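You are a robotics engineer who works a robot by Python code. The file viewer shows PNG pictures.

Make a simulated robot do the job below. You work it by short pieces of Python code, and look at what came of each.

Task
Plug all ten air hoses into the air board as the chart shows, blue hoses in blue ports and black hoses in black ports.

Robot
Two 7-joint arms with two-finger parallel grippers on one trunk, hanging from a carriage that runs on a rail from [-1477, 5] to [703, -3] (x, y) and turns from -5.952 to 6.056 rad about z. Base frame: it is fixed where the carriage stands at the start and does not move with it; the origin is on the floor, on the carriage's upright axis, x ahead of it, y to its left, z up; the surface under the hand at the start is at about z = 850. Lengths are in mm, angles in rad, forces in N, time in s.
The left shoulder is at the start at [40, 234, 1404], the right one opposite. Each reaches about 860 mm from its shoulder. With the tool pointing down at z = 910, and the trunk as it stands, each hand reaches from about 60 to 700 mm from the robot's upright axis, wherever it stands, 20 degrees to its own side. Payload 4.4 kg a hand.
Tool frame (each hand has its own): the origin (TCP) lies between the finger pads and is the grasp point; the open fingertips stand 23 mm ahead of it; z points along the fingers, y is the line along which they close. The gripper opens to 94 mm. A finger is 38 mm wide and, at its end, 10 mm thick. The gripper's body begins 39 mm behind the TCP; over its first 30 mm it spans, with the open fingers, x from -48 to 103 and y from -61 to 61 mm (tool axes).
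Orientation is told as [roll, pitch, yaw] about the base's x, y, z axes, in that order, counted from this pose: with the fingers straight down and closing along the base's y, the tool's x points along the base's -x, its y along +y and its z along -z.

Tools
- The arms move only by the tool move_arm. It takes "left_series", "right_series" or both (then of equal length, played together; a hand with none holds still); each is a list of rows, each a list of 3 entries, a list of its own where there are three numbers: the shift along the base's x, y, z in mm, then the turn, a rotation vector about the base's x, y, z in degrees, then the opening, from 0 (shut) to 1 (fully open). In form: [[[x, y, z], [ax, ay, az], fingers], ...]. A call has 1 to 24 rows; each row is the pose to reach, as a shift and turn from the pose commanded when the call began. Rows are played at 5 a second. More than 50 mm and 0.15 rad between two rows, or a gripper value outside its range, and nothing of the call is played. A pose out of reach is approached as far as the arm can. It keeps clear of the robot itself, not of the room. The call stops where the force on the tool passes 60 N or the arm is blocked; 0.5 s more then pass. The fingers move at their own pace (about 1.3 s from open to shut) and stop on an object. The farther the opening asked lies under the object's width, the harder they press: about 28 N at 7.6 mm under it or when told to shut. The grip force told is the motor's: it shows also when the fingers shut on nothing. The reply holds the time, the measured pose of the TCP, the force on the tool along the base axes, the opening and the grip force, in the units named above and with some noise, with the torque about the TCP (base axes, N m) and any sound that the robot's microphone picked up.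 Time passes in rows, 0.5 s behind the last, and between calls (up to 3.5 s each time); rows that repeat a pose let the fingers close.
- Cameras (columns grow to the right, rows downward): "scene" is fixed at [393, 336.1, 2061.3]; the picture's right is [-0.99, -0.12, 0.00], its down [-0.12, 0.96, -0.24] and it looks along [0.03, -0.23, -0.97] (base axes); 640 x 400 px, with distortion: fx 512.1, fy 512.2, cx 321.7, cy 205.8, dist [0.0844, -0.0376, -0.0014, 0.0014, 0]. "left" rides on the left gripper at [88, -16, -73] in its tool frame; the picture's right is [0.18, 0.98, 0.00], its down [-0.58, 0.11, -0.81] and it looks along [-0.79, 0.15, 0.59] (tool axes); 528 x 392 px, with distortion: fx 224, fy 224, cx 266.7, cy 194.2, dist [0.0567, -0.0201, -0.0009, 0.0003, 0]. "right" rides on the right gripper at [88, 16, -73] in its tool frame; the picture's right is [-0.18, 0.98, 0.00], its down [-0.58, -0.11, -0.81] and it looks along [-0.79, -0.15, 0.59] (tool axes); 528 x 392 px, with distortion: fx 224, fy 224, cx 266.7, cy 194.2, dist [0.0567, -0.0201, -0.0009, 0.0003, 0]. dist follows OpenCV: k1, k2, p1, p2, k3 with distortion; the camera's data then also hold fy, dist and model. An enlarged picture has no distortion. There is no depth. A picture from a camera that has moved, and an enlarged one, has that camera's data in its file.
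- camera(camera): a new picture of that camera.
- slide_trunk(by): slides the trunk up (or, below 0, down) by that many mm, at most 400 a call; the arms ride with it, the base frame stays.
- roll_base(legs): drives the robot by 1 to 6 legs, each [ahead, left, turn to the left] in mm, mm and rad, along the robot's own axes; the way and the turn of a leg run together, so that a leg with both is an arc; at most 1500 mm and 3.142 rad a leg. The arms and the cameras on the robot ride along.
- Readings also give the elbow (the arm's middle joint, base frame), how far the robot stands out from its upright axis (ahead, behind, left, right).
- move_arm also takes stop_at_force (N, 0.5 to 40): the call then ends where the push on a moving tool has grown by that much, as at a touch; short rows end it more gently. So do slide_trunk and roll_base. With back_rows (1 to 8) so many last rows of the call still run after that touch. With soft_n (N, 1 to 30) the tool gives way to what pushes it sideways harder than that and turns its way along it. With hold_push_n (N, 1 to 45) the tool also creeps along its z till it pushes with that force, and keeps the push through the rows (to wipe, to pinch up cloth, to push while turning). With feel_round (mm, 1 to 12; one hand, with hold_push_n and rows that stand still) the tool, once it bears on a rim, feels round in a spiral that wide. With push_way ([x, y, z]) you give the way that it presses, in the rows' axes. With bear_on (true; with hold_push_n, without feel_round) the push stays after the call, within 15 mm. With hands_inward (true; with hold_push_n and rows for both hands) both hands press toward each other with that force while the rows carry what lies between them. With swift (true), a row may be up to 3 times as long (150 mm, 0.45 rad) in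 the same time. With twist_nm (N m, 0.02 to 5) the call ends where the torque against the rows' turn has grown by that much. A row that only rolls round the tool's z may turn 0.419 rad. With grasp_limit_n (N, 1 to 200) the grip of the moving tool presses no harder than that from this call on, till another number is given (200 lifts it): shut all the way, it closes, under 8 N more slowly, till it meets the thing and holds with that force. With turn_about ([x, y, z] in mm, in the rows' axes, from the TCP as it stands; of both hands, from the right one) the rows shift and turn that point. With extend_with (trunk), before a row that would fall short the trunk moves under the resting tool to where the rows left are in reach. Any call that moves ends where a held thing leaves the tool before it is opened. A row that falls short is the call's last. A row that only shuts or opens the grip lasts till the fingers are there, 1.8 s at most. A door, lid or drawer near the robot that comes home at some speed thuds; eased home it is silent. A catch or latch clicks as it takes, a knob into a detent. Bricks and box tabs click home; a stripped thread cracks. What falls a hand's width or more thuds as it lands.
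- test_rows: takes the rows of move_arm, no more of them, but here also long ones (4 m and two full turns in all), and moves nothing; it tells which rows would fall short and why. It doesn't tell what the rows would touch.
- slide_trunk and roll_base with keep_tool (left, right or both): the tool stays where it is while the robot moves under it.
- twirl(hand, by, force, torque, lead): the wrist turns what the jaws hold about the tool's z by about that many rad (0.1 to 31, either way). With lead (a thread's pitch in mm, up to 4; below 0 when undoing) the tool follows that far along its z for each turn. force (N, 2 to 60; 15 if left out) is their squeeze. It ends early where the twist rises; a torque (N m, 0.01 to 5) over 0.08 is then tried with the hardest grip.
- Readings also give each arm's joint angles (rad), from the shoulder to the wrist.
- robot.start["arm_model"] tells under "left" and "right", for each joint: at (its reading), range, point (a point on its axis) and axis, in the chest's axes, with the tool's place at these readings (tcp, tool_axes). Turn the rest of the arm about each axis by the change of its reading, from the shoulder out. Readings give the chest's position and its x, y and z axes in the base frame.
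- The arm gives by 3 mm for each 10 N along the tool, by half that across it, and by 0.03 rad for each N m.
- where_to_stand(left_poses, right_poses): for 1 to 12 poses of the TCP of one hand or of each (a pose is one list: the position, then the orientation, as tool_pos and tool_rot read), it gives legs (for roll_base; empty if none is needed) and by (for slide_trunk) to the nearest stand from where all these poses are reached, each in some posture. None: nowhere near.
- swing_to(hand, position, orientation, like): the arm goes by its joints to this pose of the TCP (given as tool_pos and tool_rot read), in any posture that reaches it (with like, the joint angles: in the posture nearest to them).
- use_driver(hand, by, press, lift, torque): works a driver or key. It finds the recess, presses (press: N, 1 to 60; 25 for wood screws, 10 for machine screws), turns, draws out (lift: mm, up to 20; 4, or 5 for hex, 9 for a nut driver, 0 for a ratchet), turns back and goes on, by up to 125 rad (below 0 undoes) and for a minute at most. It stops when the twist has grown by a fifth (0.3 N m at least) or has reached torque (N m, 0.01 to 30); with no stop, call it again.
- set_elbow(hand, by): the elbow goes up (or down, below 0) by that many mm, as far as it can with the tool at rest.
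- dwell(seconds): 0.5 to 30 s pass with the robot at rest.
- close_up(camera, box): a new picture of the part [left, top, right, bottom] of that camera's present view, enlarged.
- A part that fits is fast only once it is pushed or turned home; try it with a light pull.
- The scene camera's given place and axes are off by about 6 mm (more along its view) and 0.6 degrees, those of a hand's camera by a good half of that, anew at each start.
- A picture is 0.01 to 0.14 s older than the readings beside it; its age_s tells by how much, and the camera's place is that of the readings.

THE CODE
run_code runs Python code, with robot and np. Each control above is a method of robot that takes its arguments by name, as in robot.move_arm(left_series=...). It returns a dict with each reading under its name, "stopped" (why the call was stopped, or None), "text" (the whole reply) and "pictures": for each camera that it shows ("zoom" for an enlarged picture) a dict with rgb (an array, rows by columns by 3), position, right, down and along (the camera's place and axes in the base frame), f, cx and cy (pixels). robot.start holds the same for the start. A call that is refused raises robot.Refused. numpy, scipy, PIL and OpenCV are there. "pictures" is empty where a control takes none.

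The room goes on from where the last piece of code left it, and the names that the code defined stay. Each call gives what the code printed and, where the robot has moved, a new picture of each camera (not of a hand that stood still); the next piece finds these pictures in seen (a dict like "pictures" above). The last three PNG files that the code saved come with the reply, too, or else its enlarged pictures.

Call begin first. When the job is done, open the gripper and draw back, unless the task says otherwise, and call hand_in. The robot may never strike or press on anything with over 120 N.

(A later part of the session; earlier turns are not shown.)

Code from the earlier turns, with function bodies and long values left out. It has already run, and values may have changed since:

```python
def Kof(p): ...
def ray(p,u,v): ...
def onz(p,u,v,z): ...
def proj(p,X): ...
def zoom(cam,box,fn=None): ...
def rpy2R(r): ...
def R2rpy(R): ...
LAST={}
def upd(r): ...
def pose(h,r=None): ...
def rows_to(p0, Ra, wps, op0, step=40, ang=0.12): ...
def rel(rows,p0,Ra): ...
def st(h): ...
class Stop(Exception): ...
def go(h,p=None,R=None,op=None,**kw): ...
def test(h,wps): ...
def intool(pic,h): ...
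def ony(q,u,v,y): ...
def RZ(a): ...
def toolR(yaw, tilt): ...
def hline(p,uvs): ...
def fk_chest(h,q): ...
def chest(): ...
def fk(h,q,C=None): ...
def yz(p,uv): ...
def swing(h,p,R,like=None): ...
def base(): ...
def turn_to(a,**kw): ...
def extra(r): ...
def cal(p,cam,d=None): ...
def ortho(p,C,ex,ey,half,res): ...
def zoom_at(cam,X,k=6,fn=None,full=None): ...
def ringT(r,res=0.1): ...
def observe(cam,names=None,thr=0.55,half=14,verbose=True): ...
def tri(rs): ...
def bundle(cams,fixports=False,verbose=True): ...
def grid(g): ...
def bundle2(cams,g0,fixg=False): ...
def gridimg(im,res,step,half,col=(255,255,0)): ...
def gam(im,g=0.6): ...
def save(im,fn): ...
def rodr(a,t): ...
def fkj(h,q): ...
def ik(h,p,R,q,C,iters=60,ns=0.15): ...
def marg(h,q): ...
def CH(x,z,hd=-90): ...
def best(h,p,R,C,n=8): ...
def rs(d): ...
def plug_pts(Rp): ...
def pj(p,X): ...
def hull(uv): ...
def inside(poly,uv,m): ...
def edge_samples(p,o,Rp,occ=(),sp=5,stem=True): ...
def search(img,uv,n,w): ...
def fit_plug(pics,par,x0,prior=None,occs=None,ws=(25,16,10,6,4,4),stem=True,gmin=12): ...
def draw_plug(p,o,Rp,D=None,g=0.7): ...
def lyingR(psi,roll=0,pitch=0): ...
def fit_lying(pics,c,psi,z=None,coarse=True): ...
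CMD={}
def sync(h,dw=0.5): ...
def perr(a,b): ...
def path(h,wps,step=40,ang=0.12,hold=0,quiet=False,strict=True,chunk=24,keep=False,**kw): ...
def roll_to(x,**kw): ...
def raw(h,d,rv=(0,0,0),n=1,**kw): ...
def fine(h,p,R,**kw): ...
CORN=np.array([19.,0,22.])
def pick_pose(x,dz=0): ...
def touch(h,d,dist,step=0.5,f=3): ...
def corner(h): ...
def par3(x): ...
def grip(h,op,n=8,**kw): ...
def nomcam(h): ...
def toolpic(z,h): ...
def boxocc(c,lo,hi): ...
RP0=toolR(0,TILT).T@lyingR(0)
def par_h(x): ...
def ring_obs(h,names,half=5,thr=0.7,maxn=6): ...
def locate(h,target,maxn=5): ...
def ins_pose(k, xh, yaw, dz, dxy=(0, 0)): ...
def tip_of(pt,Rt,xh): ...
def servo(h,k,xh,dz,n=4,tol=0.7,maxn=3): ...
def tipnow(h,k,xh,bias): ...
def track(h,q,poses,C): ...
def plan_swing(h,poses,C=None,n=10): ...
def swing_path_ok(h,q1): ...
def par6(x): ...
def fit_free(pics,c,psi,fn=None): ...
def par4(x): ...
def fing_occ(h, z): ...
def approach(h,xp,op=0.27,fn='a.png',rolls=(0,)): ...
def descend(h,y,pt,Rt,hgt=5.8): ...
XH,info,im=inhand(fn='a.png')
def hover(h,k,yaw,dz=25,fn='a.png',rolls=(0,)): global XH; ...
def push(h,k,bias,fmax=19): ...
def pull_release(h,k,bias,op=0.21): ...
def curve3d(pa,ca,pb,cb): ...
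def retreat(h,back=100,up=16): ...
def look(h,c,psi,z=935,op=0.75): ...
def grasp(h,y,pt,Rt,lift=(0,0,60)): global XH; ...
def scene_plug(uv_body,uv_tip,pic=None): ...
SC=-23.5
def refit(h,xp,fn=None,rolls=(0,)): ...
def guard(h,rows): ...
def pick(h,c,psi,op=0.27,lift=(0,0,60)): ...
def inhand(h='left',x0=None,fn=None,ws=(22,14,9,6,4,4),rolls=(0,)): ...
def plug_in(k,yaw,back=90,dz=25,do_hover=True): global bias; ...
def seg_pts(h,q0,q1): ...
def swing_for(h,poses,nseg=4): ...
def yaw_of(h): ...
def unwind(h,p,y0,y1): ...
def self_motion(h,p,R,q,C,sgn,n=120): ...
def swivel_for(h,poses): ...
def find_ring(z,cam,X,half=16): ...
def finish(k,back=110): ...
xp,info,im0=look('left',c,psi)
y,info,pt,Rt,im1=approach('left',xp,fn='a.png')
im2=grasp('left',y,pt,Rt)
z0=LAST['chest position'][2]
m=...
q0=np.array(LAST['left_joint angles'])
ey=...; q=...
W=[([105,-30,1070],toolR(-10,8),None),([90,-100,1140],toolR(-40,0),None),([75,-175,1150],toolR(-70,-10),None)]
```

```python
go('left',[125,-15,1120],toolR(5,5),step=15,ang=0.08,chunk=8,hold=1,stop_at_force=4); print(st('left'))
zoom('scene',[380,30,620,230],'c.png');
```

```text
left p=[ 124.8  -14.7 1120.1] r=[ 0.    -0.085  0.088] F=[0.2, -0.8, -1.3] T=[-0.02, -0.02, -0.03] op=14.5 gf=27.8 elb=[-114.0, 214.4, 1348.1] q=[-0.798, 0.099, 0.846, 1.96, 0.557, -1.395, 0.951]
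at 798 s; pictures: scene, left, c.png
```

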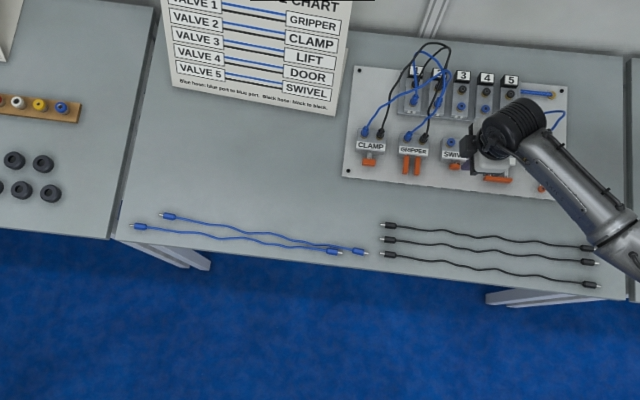

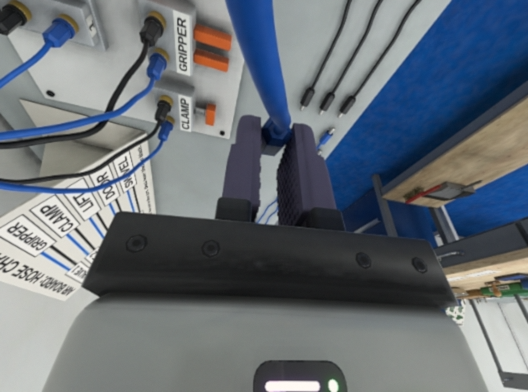

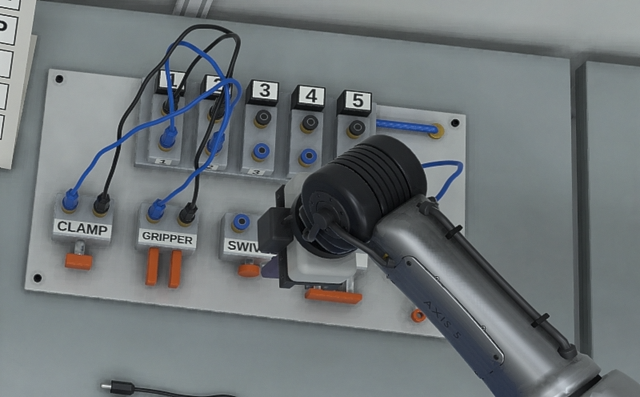

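```python
W=[([105,-100,1170],toolR(-30,-5),None),([80,-185,1170],toolR(-70,-15),None),([70,-225,1150],toolR(-115,-30),None),([55,-238,1100],toolR(-160,-52),None)]
print(test('left',W))
for w in W: path('left',[w],step=20,ang=0.08,chunk=6,hold=1); print(st('left'))
zoom('scene',[380,0,620,200],'c.png');
```

```text
every row is in reach
left p=[ 106.1 -100.5 1170.5] r=[-0.001  0.088 -0.52 ] F=[1.3, 0.0, -0.6] T=[0.01, -0.04, -0.01] op=14.5 gf=27.7 elb=[-17.7, 190.4, 1363.8] q=[-0.792, 0.37, 0.7, 2.063, 0.768, -1.613, 0.682]
left p=[  82.6 -185.7 1169.2] r=[-0.001  0.262 -1.224] F=[0.6, -0.7, -0.2] T=[0.01, 0.01, -0.03] op=14.5 gf=27.9 elb=[75.4, 101.0, 1370.6] q=[-0.606, 0.686, 0.36, 1.974, 0.852, -1.745, 0.349]
left p=[  70.4 -226.4 1149.8] r=[-0.001  0.524 -2.011] F=[0.3, 0.6, -1.6] T=[-0.01, 0.03, -0.01] op=14.5 gf=27.8 elb=[130.8, -6.3, 1404.7] q=[-0.278, 0.967, -0.243, 1.861, 0.798, -1.808, -0.049]
left p=[  56.4 -238.9 1099.8] r=[-0.004  0.906 -2.792] F=[0.4, -0.4, -0.2] T=[0.0, -0.01, 0.02] op=14.5 gf=27.8 elb=[106.0, -59.0, 1370.7] q=[0.009, 0.899, -0.831, 1.745, 0.234, -1.913, -0.468]
at 810 s; pictures: scene, left, c.png
```

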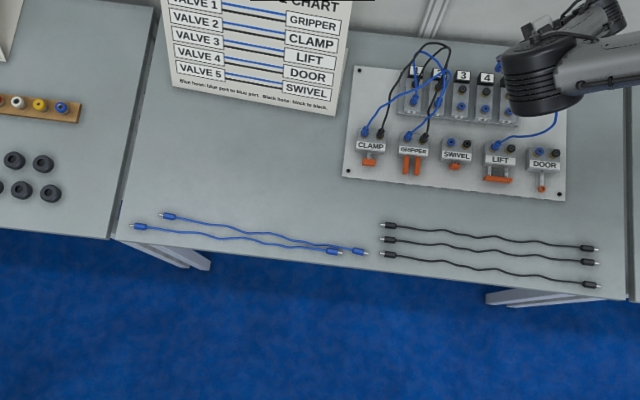

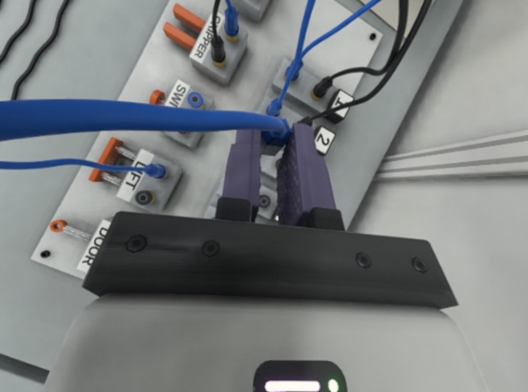

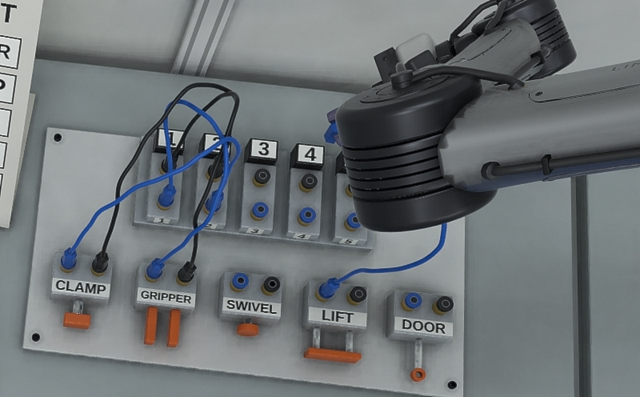

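```python
p,R=ins_pose('3b',XH,190,60); go('left',p+[-15,-3,10],R,step=15,ang=0.08,hold=1,stop_at_force=4,chunk=8); print(st('left'))
hover('left','3b',188); off,bias=servo('left','3b',XH,4); print(st('left'))
zoom('scene',[380,0,620,200],'c.png');
```

```text
left p=[  64.8 -232.5 1001.1] r=[-0.037  0.962 -2.998] F=[-0.6, -0.3, -0.3] T=[-0.02, 0.0, 0.0] op=14.5 gf=27.7 elb=[61.0, -70.8, 1328.8] q=[0.054, 0.747, -0.983, 1.379, 0.038, -1.658, -0.532]
  inhand [ 0.34  6.74  7.4  -2.16  0.48 -0.82] {'n': 28, 'tot': 41, 'inl': 0.6341463414634146}
  locate ['Sk', 'Sb'] d [ 0.6 -0.1  0.4] [ 0.   -0.   -0.04] res 0.01
  tip off [ 1.41  0.24 23.51] lean [0.1 0.3]
  locate ['Sk', 'Sb'] d [-0.2 -0.3 -0.3] [-0.01 -0.01  0.03] res 0.01
  tip off [ 0.14 -0.38  3.32] lean [-0.   0.4]
left p=[  80.3 -229.3  936.5] r=[-0.025  0.998 -3.023] F=[0.8, -1.3, -0.6] T=[0.02, 0.03, -0.01] op=14.5 gf=27.8 elb=[18.7, -87.8, 1300.7] q=[0.101, 0.599, -1.028, 1.014, -0.049, -1.454, -0.51]
at 818 s; pictures: scene, left, a.png, c.png
```

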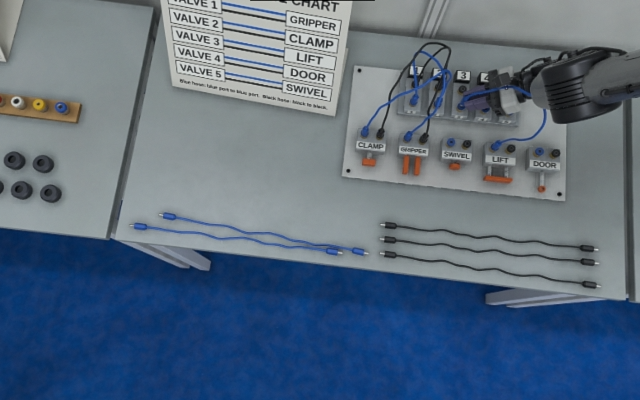

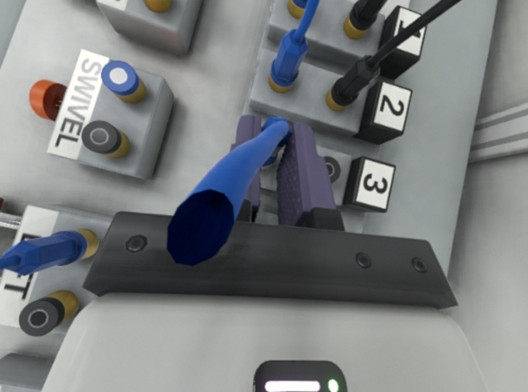

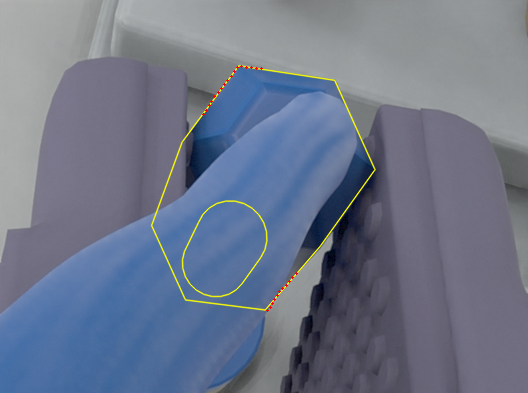

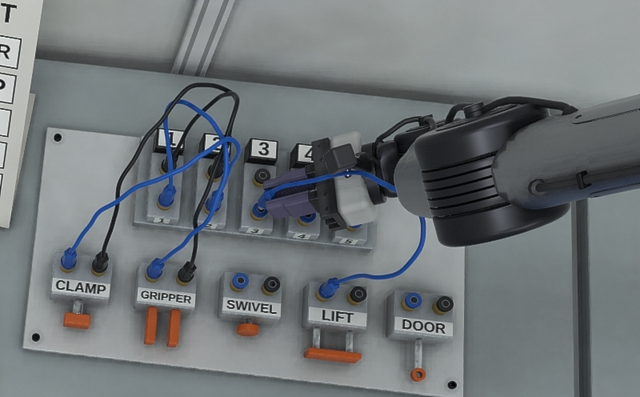

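```python
XH=np.array([0.35,6.81,6.65,0.0,0.6,0.0])
def hover(h,k,yaw,dz=25,fn='a.png',rolls=(0,)):
    global XH
    p,R=ins_pose(k,XH,yaw,dz); go(h,p,R,step=15,ang=0.08,hold=2,chunk=8)
    x,info,im=inhand(h,x0=XH,fn=fn,rolls=rolls)
    if info['inl']>0.85 and info['n']>30: XH=x
    else: print('  !! in-hand fit weak, kept the old one'); XH[4]=0.6
    p,R=ins_pose(k,XH,yaw,dz); fine(h,p,R); return info
p,R=ins_pose('3b',XH,200,10); go('left',p,R,step=5,ang=0.05,hold=2)
off,bias=servo('left','3b',XH,4)
finish('3b',back=0); print(st('left'))
zoom('scene',[420,40,580,180],'c.png');
```

```text
locate ['Sk', 'Sb'] d [ 0.1 -0.1 -0.2] [-0.01 -0.02  0.03] res 0.01
  tip off [2.08 0.38 7.47] lean [-0.1  0.3]
  locate ['Sk', 'Sb'] d [ 1.8 -1.2  0.7] [-0.01 -0.04 -0.03] res 0.01
  tip off [0.05 0.01 4.74] lean [-0.1  0.3]
  push -0.9:0 -1.7:2 -2.2:3 -4.8:3 -6.2:6 -6.6:7 -6.5:10 -8.5:12 -10.7:9 <heard: snap> -11.5:10 -11.3:15 -11.3:21 | end [  0.8  -0.7 -11.3] [-2.4  2.8 21.2]
  pull [  0.8  -0.7 -11.3] -> [  0.7  -0.6 -11.3] [3.6, -2.3, -6.4]
left p=[  81.8 -232.7  921.1] r=[-0.023  0.958 -2.813] F=[0.1, 0.1, 0.2] T=[0.04, 0.0, -0.01] op=19.7 gf=0.1 elb=[-6.9, -105.4, 1289.2] q=[0.145, 0.524, -0.939, 0.848, 0.056, -1.417, -0.503]
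at 836 s; pictures: scene, left, c.png
```

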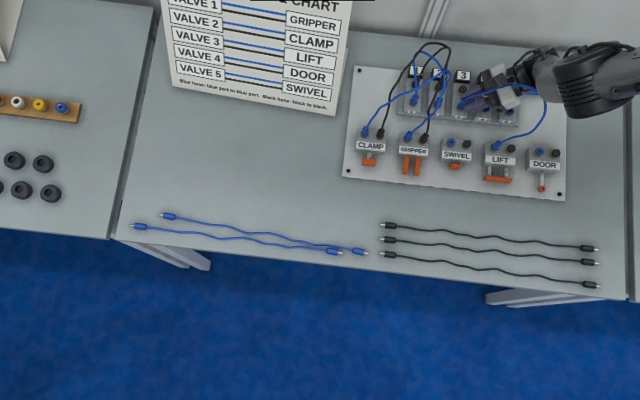

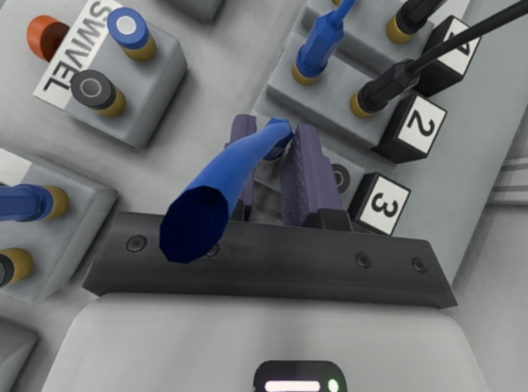

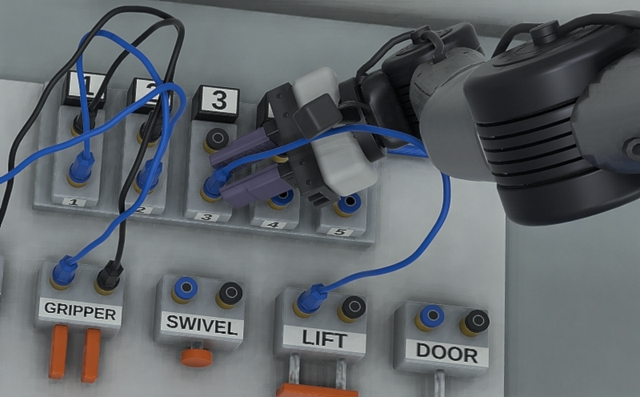

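```python
p,R=CMD['left']; b=-R[:,2]*[1,1,0]; b/=np.linalg.norm(b)
go('left',p+b*6+[0,0,16],R,step=4,stop_at_force=8); go('left',p+b*50+[0,0,18],R,step=10,stop_at_force=4)
go('left',p+b*50+[-110,-10,20],R,step=10,hold=2,stop_at_force=4); print(st('left'))
zoom('scene',[420,40,580,180],'c.png'); zoom_at('right',[50,-200,1000],4,'b.png');
```

```text
left p=[ -76.6 -261.   941.9] r=[-0.023  0.958 -2.813] F=[-0.4, 0.2, 0.4] T=[0.02, -0.01, -0.04] op=19.7 gf=0.0 elb=[-72.4, -118.3, 1266.7] q=[0.173, 0.344, -0.965, 0.998, -0.002, -1.726, -0.431]
at 844 s; pictures: scene, left, c.png, b.png
```

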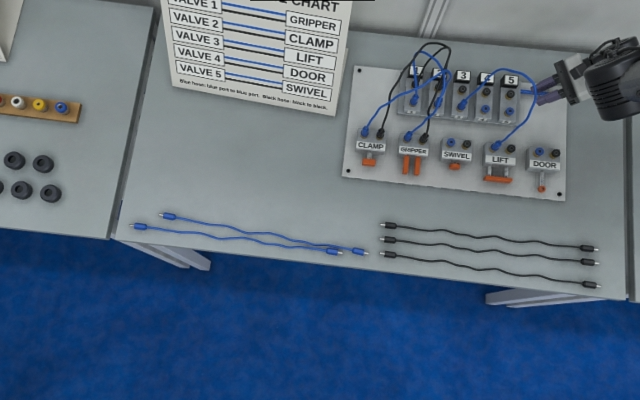

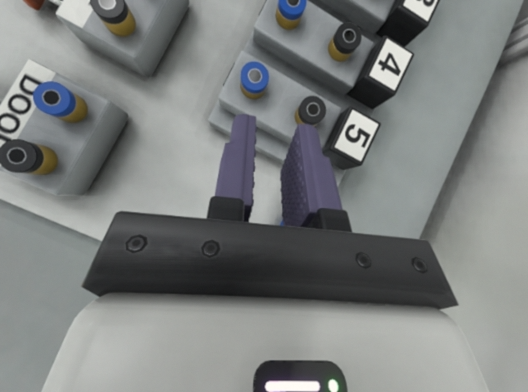

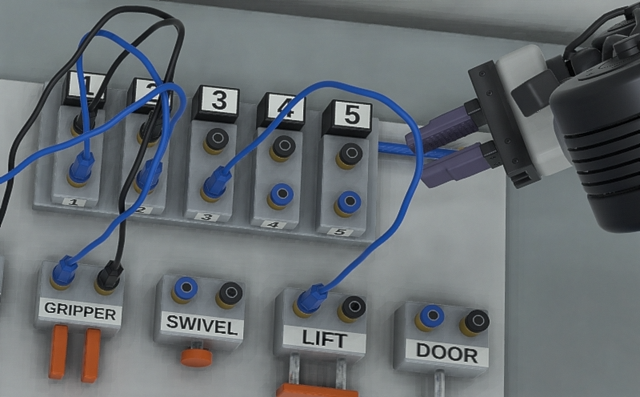

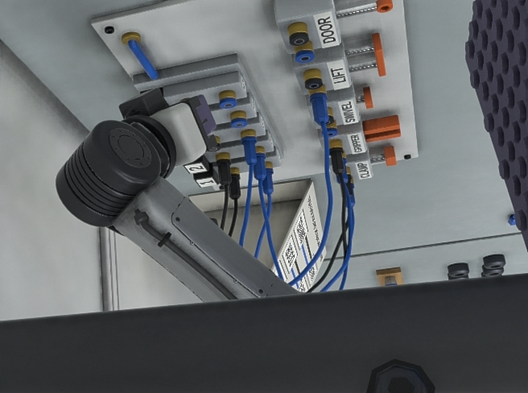

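```python
path('left',[([-130,-220,1000],toolR(195,-50),None),([-150,-80,1060],toolR(190,-20),0.75),([-80,30,1050],toolR(200,0),0.75)],step=25,chunk=8,hold=1); print(st('left'))
roll_to(-250); sync('left')
unwind('left',[200,70,1000],200,330)
W=[([230,80,935],toolR(2,0)),([235,80,880],toolR(2,35)),([170,50,1010],toolR(15,5)),([90,0,1060],toolR(50,-25)),([10,-50,1030],toolR(100,-50))]
swivel_for('left',W)
pick('left',[242.7,79.5],2)
```

```text
left p=[ -77.6   30.5 1051.3] r=[-0.005 -0.002 -2.797] F=[0.5, 0.8, -0.6] T=[-0.03, 0.0, 0.0] op=70.1 gf=0.0 elb=[145.0, 69.1, 1452.3] q=[-0.66, 1.072, -0.948, 2.03, -0.119, -0.85, 0.138]
  roll [-248.1      2.7     -1.573] 
left p=[ 199.3   69.5 1000.7] r=[ 0.003  0.004 -0.523] F=[0.0, 0.6, -0.3] T=[0.01, -0.02, 0.04] op=70.1 gf=0.0 elb=[240.6, 187.6, 1464.2] q=[-1.079, 0.759, -0.169, 1.672, 0.38, -0.49, 1.468]
  swivel 0.07 -> 0.12 0
  look [245.8  79.9  -0.4] {'n': 81, 'tot': 89, 'inl': 0.8876404494382022}
  refit [245.8  80.2 856.2  -0.5  -1. ] {'n': 75, 'tot': 75, 'inl': 0.8533333333333334}
  shift [  1.1   1.7 -20.2] [-0.2  0.  -0.5]
  >> stopped in row 5 (left hand): the force on the tool changed by as much as was asked; the commanded pose now lies on the row's line, as far along as the tool got
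   [234.2  80.7 850.8] [-0.8, 0.1, 1.1]
  grip 14.6 28.4
  inhand [0.39 6.75 6.86 0.26 0.96 0.16] {'n': 42, 'tot': 42, 'inl': 0.9761904761904762}
left p=[225.2  81.4 939.2] r=[ 0.003 -0.611 -0.012] F=[-0.2, 0.4, -0.9] T=[0.01, -0.02, 0.01] op=14.6 gf=28.0 elb=[7.0, 213.5, 1341.2] q=[-0.815, 0.017, 0.414, 1.379, -0.592, -0.52, 1.813]
at 872 s; pictures: scene, right, left, a.png
```

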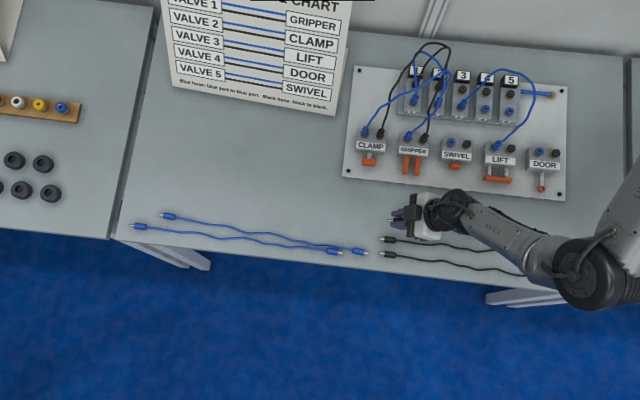

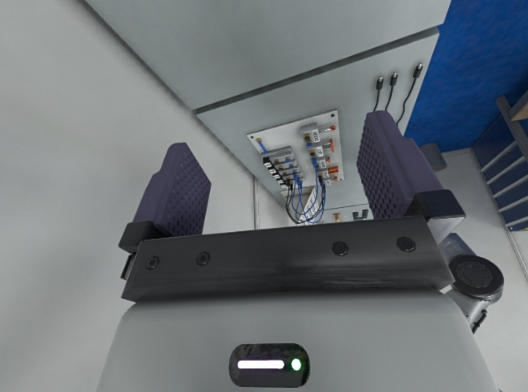

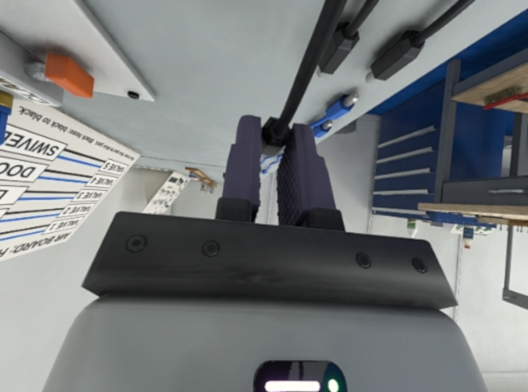

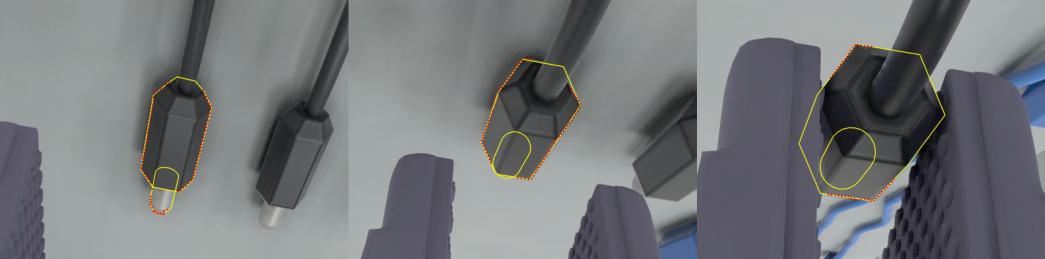

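```python
go('left',[205,40,1000],toolR(5,10),step=20,ang=0.08,chunk=8,hold=1)
roll_to(-380); sync('left')
W=[([50,-10,1040],toolR(35,-25),None),([10,-50,1020],toolR(65,-48),None),(ins_pose('Lk',XH,80,55)[0]+[3,20,0],toolR(80,-55),None)]
print(test('left',W))
for w in W: path('left',[w],step=20,ang=0.08,chunk=8,hold=1)
print(st('left'))
hover('left','Lk',80); off,bias=servo('left','Lk',XH,4)
zoom('scene',[420,80,640,290],'c.png');
```

```text
roll [-373.1     -1.2     -1.571] 
every row is in reach
left p=[-13.9 -88.7 987.8] r=[0.006 0.96  1.402] F=[1.1, 0.3, 0.0] T=[-0.01, -0.01, 0.01] op=14.6 gf=27.8 elb=[-134.4, 200.3, 1329.7] q=[-0.757, -0.017, 0.473, 1.447, 1.962, -0.67, 1.051]
  inhand [-0.03  7.08  6.11  0.04 -0.86  0.22] {'n': 42, 'tot': 42, 'inl': 0.9761904761904762}
  locate ['Db', '5b', 'Sk'] d [ 0.3 -1.3  1. ] [-0.03 -0.05 -0.01] res 0.02
  tip off [ 0.64 -0.44 24.33] lean [ 0. -0.]
  locate ['Db', 'Sk', 'Dk'] d [-0.6 -0.3 -0.6] [-0.01 -0.02  0.02] res 0.01
  tip off [-0.62 -0.32  4.69] lean [0.1 0. ]
at 886 s; pictures: scene, right, left, a.png, c.png
```

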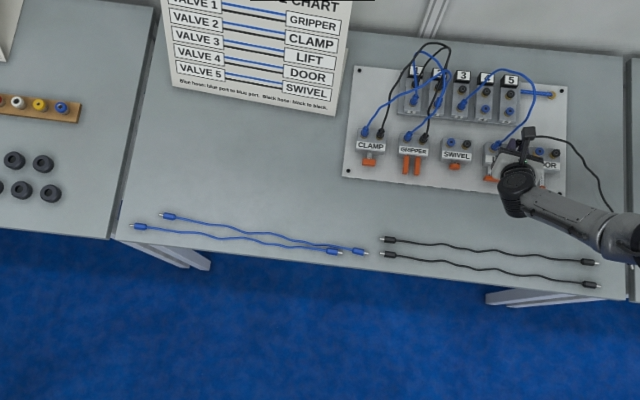

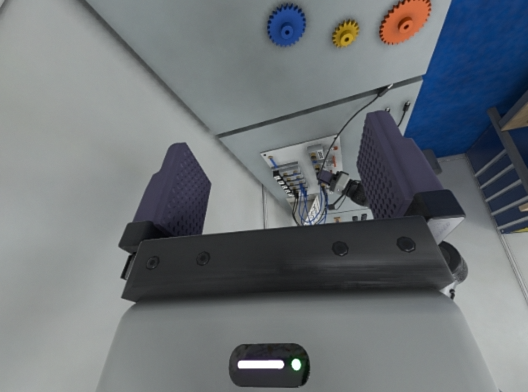

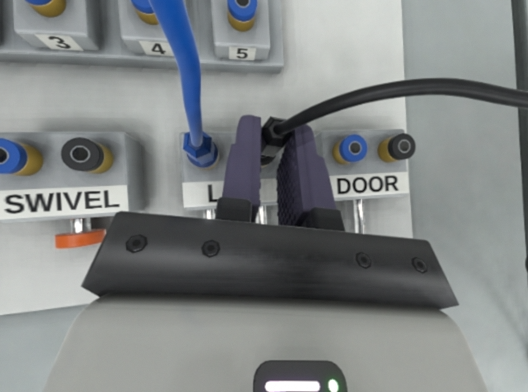

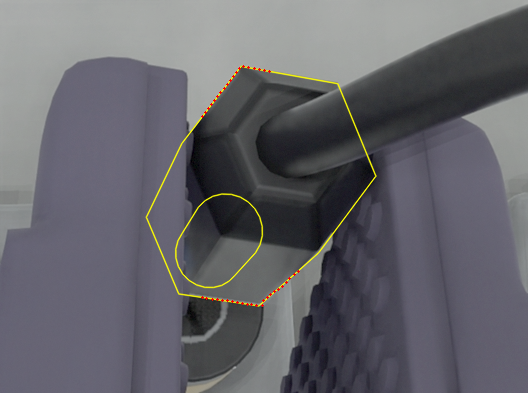

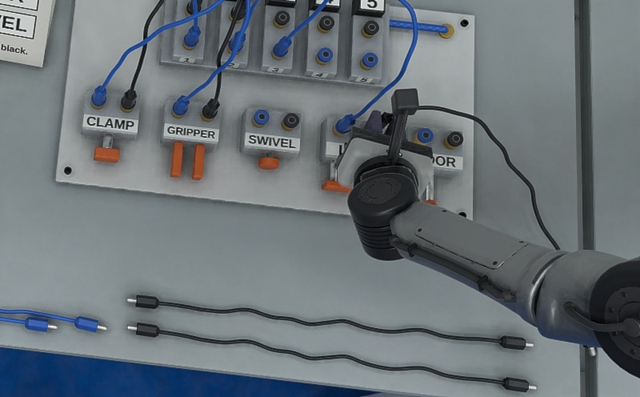

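```python
finish('Lk',back=90); print(st('left'))
rb=cal(zoom_at('right',[-300,40,857],5,'b.png'),'right')
```

```text
push -1.2:1 -2.6:6 -4.5:4 -4.5:3 -5.4:7 -6.0:8 -6.9:13 <heard: snap> -10.5:8 -12.8:13 -12.8:14 -12.9:20 | end [  1.6  -0.2 -12.9] [-1.6  1.8 20.3]
  pull [  1.6  -0.2 -12.9] -> [  1.5  -0.  -12.7] [2.5, -2.2, -4.1]
left p=[ -0.2 -18.5 937.6] r=[0.022 0.96  1.417] F=[0.3, 0.6, 0.8] T=[0.01, 0.01, 0.05] op=19.5 gf=0.0 elb=[-128.1, 174.9, 1315.3] q=[-0.681, -0.005, 0.586, 1.093, 2.103, -0.89, 0.77]
at 905 s; pictures: scene, left, b.png
```

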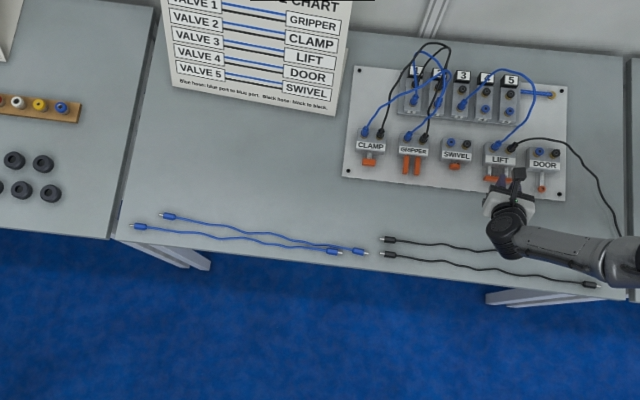

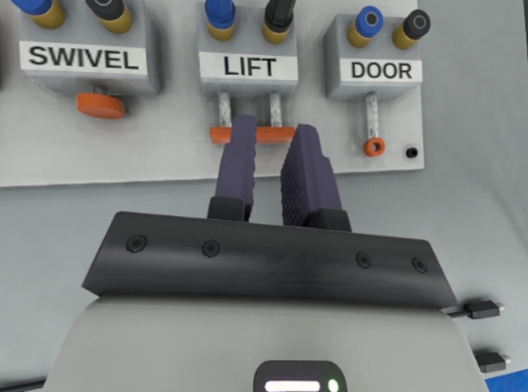

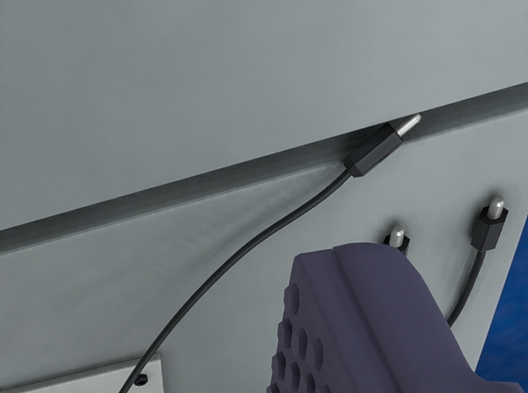

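```python
c=onz(rb,374,149,857)[:2]; tpp=onz(rb,420,115,857)[:2]; psi=np.degrees(np.arctan2(*(tpp-c)[::-1])); print(c,psi)
path('left',[([10,30,1010],toolR(70,-35),None),([20,60,1040],toolR(40,0),0.75)],step=25,chunk=8,hold=1)
unwind('left',[20,40,1030],40,-150)
roll_to(-520); sync('left')
W=[([-200,90,1020],toolR(psi,0)),([c[0]+10,c[1]-8,935],toolR(psi,0)),([c[0]+5,c[1]-4,880],toolR(psi,35)),([-240,20,1000],toolR(150,10)),([-150,-100,1060],toolR(175,-20))]
swivel_for('left',W)
go('left',*W[0],step=25,chunk=8); print(st('left'))
xp,info,im0=look('left',c,psi); save(im0,'a.png'); print(st('left'))
```

```text
[-317.058   93.72 ] 128.14365865614494
left p=[  20.1   39.8 1028.8] r=[ 0.004  0.003 -2.616] F=[-0.7, -0.1, 0.2] T=[0.02, 0.02, 0.01] op=70.2 gf=0.0 elb=[182.2, 81.4, 1473.4] q=[-0.803, 1.101, -0.766, 1.88, -0.096, -0.634, 0.272]
  roll [-518.4      3.4     -1.574] 
  swivel 0.36 -> 0.41 5
   left p=[-125.3   38.3 1029.4] r=[ 0.004  0.003 -2.617] F=[0.3, -0.1, -0.4] T=[0.01, 0.0, -0.01] op=70.2 gf=0.1 elb=[42.9, 42.8, 1468.9] q=[-0.592, 1.166, -1.054, 1.876, -0.187, -0.653, 0.48]
left p=[-201.2   90.  1018.8] r=[-0.003 -0.003  2.236] F=[0.2, -0.5, -0.1] T=[0.02, -0.01, -0.02] op=70.2 gf=0.1 elb=[20.8, 28.6, 1419.0] q=[-0.344, 1.042, -1.497, 1.876, -0.37, -0.857, -0.691]
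  look [-315.6   92.2   92.4] {'n': 54, 'tot': 97, 'inl': 0.3711340206185567}
left p=[-317.9   79.3  937.4] r=[-0.003 -0.003  2.237] F=[-0.6, -0.2, -0.1] T=[-0.01, -0.01, -0.01] op=70.2 gf=0.0 elb=[-76.5, 37.4, 1319.0] q=[-0.26, 0.675, -1.513, 1.592, -0.279, -0.923, -0.775]
at 926 s; pictures: scene, right, left, a.png
```

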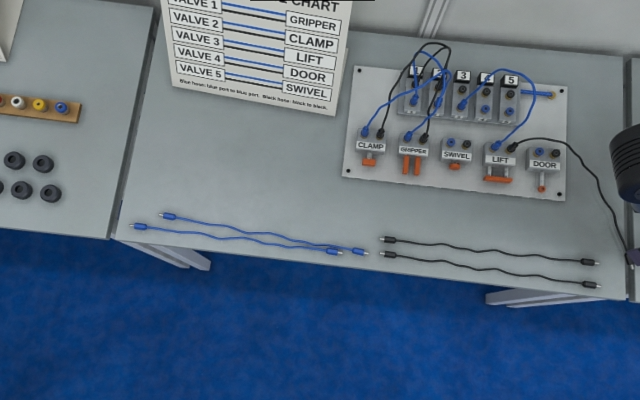

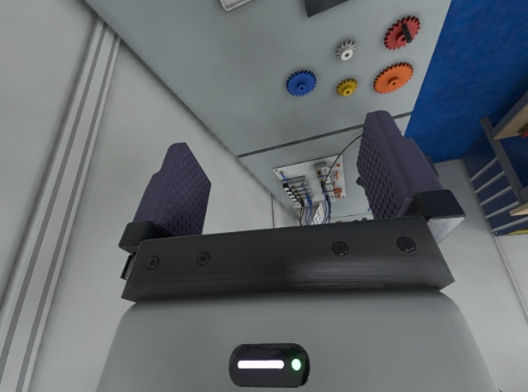

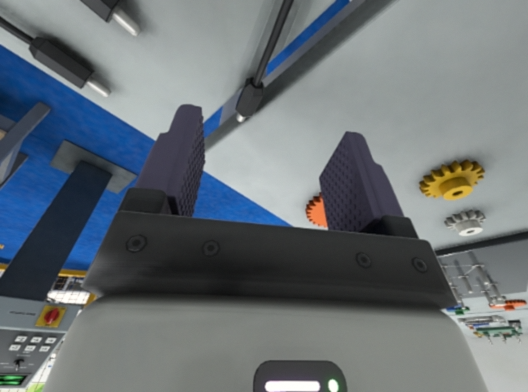

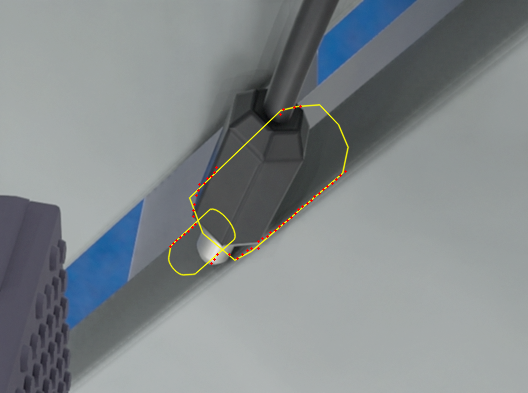

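```python
v1=cal(zoom_at('left',[-317,94,852],5),'left')
go('left',[-345,60,915],toolR(100,5),step=15,hold=3); v2=cal(zoom_at('left',[-317,94,852],5),'left')
go('left',[-300,105,915],toolR(165,5),step=15,hold=3); v3=cal(zoom_at('left',[-317,94,852],5),'left')
save(np.hstack([gam(v['rgb'],0.6) for v in(v1,v2,v3)]),'a.png')
```

```text
at 930 s; pictures: scene, left, a.png
```

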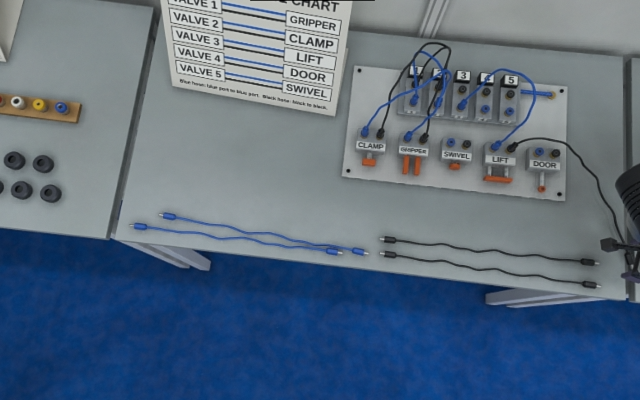

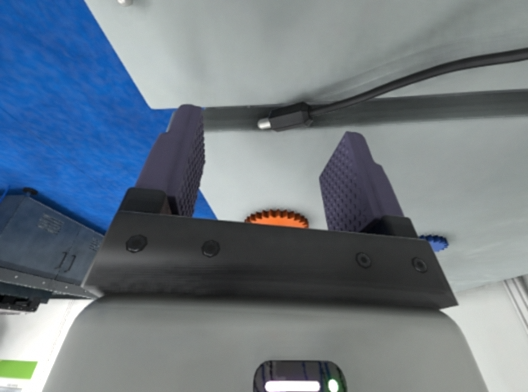

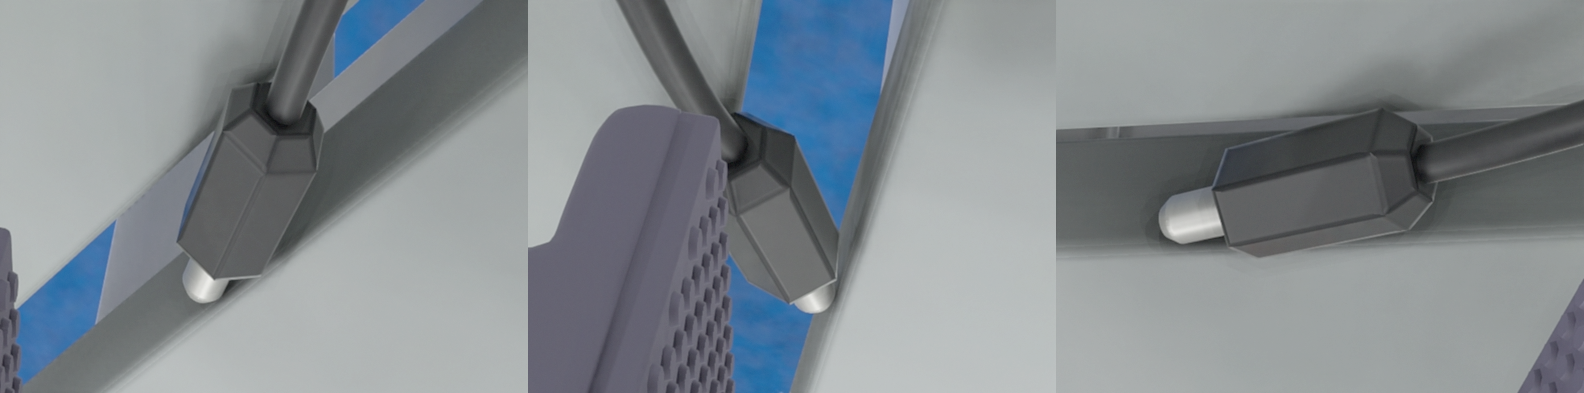

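```python
V=[v1,v2,v3]
tipX,e=tri([(v['position'],ray(v,*uv)) for v,uv in zip(V,[(204,286),(815-528,298),(1172-1056,221)])]); print(tipX,e)
rear,e=tri([(v['position'],ray(v,*uv)) for v,uv in zip(V,[(287,113),(735-528,148),(1425-1056,163)])]); print(rear,e)
a=(tipX-rear); L=np.linalg.norm(a); a/=L; print(L,a,np.degrees(np.arctan2(a[1],a[0])),np.degrees(np.arcsin(-a[2])))
out=[]
for ro in(0,15,30,45):
    x0=np.r_[rear+a*16,np.degrees(np.arctan2(a[1],a[0])),np.degrees(np.arcsin(-a[2])),ro]
    y,info,D=fit_plug([v1,v3],par6,x0,ws=(14,9,6,4,4),gmin=8); out.append((info['inl'],y,D)); print(y.round(1),info)
_,y,D=max(out,key=lambda o:o[0]); save(np.hstack([draw_plug(p,*par6(y)) for p in V]),'a.png')
print(onz(v3,50,128,850),onz(v3,500,105,850),onz(v3,50,252,850),onz(v3,500,235,850))
```

```text
[-323.769  115.801  848.233] [1.2164104960235131, 1.1329129085927958, 0.32469198490908446]
[-307.469   81.259  858.527] [0.8531704512011459, 1.2386426259647758, 0.48795883013113034]
39.55796029760471 [-0.412  0.873 -0.26 ] 115.26241406723568 15.083575077933256
[-313.7   94.8  853.8  114.9   13.5   -6.1] {'n': 220, 'tot': 227, 'inl': 0.73568281938326}
[-313.3   94.9  854.5  115.7   15.4   29.4] {'n': 224, 'tot': 227, 'inl': 0.7268722466960352}
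[-313.3   94.7  854.4  115.1   14.    29.7] {'n': 230, 'tot': 231, 'inl': 0.7012987012987013}
[-313.8   94.8  853.7  114.9   13.5   53.3] {'n': 220, 'tot': 228, 'inl': 0.6885964912280702}
[-305.598  123.165  850.   ] [-305.535   63.713  850.   ] [-327.393  126.433  850.   ] [-327.75   59.53  850.  ]
at 930 s; pictures: a.png
```

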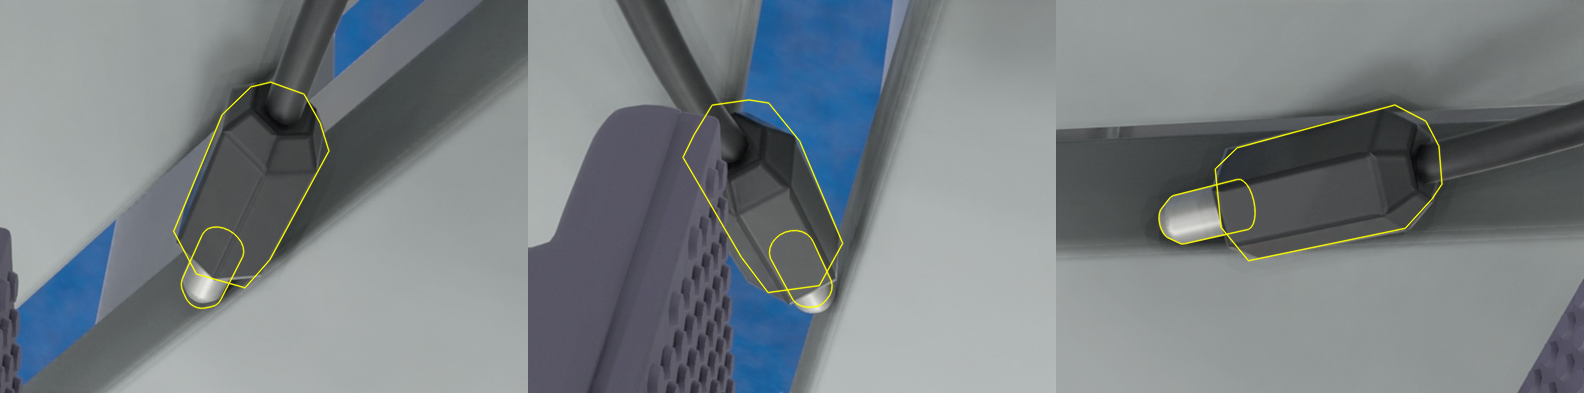

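```python
def pose_for(y,dz=0,hgt=5.8):
    Rp=lyingR(y[3],0,y[4]); R=Rp@RP0.T; c=np.array(y[:3])+Rp[:,2]*(12+SC)-Rp[:,1]*hgt
    return c-R@CORN+[0,0,dz],R
y0=np.array([-313.5,95,854.2,115.2,14,22])
p,R=pose_for(y0,50); print(R2rpy(R)); go('left',p,R,op=0.27,step=15,ang=0.08,hold=1)
p,R=pose_for(y0,19); go('left',p,R,step=8,hold=3,stop_at_force=5)
z=cal(zoom_at('left',y0[:3],4),'left'); occ,pt,Rt=fing_occ('left',z); out=[]
for ro in(0,15,30,45):
  for dy in(0,2,-2):
    x0=y0.copy(); x0[5]=ro; x0[:3]+=R[:,1]*dy
    pr=lambda y:np.r_[(y[:3]-y0[:3])@lyingR(y0[3],0,y0[4])/[3,2,0.15],(y[3]-y0[3])/2,(y[4]-y0[4])/1]
    y,info,D=fit_plug([z],par6,x0,prior=pr,occs=[occ],ws=(16,10,6,4),stem=False,gmin=8); out.append((info['inl'],y,D))
inl,y,D=max(out,key=lambda o:o[0]); print(inl,y.round(1)); save(draw_plug(z,*par6(y),D[0],0.6),'a.png')
```

```text
[ 0.    -0.367  2.011]
0.7945205479452054 [-312.3   95.6  854.2  116.3   16.4   31.3]
at 935 s; pictures: scene, left, a.png
```

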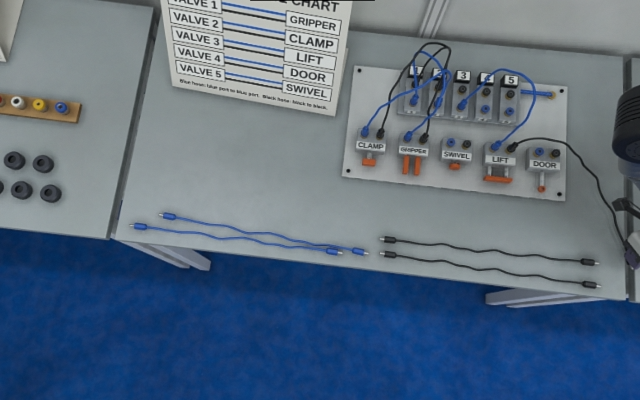

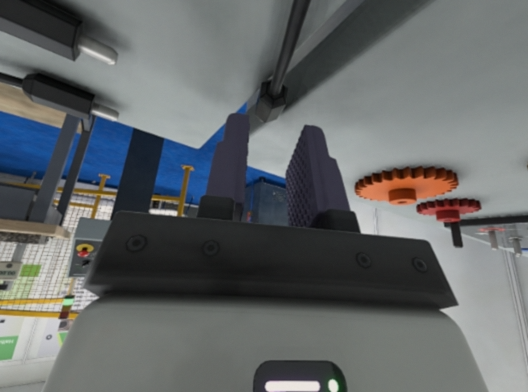

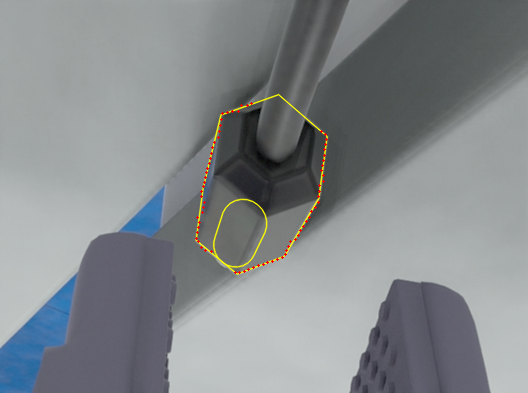

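```python
y[4]=15
pw,Rw=pose_for(y,0,6.2); p,R=CMD['left']; dR=Rw@Rt.T; d=pw-pt; print(d)
go('left',p+d*[1,1,0],dR@R,hold=1); go('left',p+d+[0,0,4],dR@R,step=4,stop_at_force=6)
r=go('left',p+d,dR@R,step=1,hold=2,stop_at_force=4,strict=False); print(corner('left'),LAST['left_ft_force'])
if r['stopped']: sync('left')
grip('left',0,n=6); print(st('left'))
p,R=CMD['left']; go('left',p+[2,-3,20],R,step=5,stop_at_force=6); go('left',p+[20,-25,70],R,step=15,hold=2)
XH,info,im=inhand('left',rolls=(30,15,0),fn='a.png')
```

```text
[  2.647  -0.251 -20.745]
  >> stopped in row 6 (left hand): the force on the tool changed by as much as was asked; the commanded pose now lies on the row's line, as far along as the tool got
[-305.782   83.681  851.088] [0.5, 0.7, -0.4]
left p=[-310.4   93.   878.3] r=[ 0.003 -0.353  2.022] F=[-0.8, -0.3, -0.2] T=[0.03, 0.01, -0.01] op=12.8 gf=27.4 elb=[-104.8, -31.0, 1293.4] q=[-0.007, 0.592, -1.805, 1.302, 0.29, -0.525, -1.169]
  inhand [ 0.2   7.51  7.19  0.78  0.24 29.56] {'n': 28, 'tot': 28, 'inl': 1.0}
at 944 s; pictures: scene, left, a.png
```

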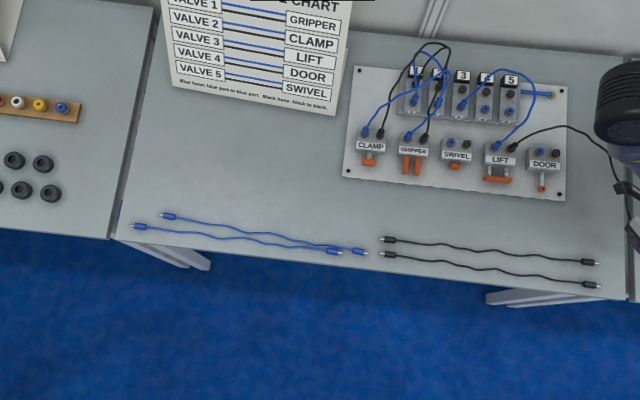

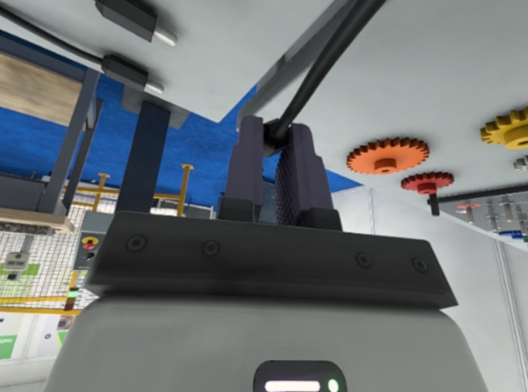

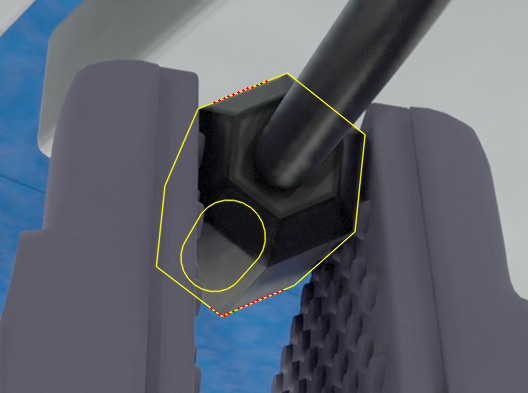

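```python
W=[([-240,-10,1010],toolR(145,0),None),([-200,-140,1040],toolR(180,-25),None),([-130,-240,1040],toolR(198,-45),None)]
print(test('left',W))
for w in W: path('left',[w],step=20,ang=0.08,chunk=6,hold=1); print(st('left'))
roll_to(-440); sync('left'); print(st('left'))
zoom('scene',[420,20,640,200],'c.png');
```

```text
every row is in reach
left p=[-240.    -8.2 1011. ] r=[ 0.002 -0.001  2.532] F=[-0.6, -0.4, -0.2] T=[0.0, 0.01, -0.01] op=12.8 gf=27.9 elb=[7.3, -9.6, 1388.3] q=[-0.14, 0.983, -1.482, 1.932, -0.084, -0.946, -0.606]
left p=[-200.9 -139.2 1040.9] r=[-0.001  0.434 -3.137] F=[0.0, 0.1, -1.0] T=[0.02, 0.01, -0.01] op=12.8 gf=28.0 elb=[-13.4, -40.7, 1368.8] q=[-0.047, 0.902, -1.213, 1.96, 0.124, -1.508, -0.3]
left p=[-131.6 -241.6 1040.4] r=[ 0.002  0.787 -2.827] F=[-0.2, 0.6, -0.9] T=[0.0, 0.01, 0.01] op=12.8 gf=27.3 elb=[-43.1, -93.6, 1340.7] q=[0.136, 0.789, -1.077, 1.639, 0.288, -1.784, -0.323]
  roll [-440.4      1.6     -1.583] 
left p=[ -49.5 -240.4 1039.1] r=[ 0.002  0.787 -2.829] F=[0.2, -0.4, -0.2] T=[0.02, 0.03, -0.01] op=12.8 gf=28.2 elb=[38.8, -95.5, 1342.9] q=[0.136, 0.789, -1.077, 1.641, 0.288, -1.784, -0.323]
at 954 s; pictures: scene, right, left, c.png
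```

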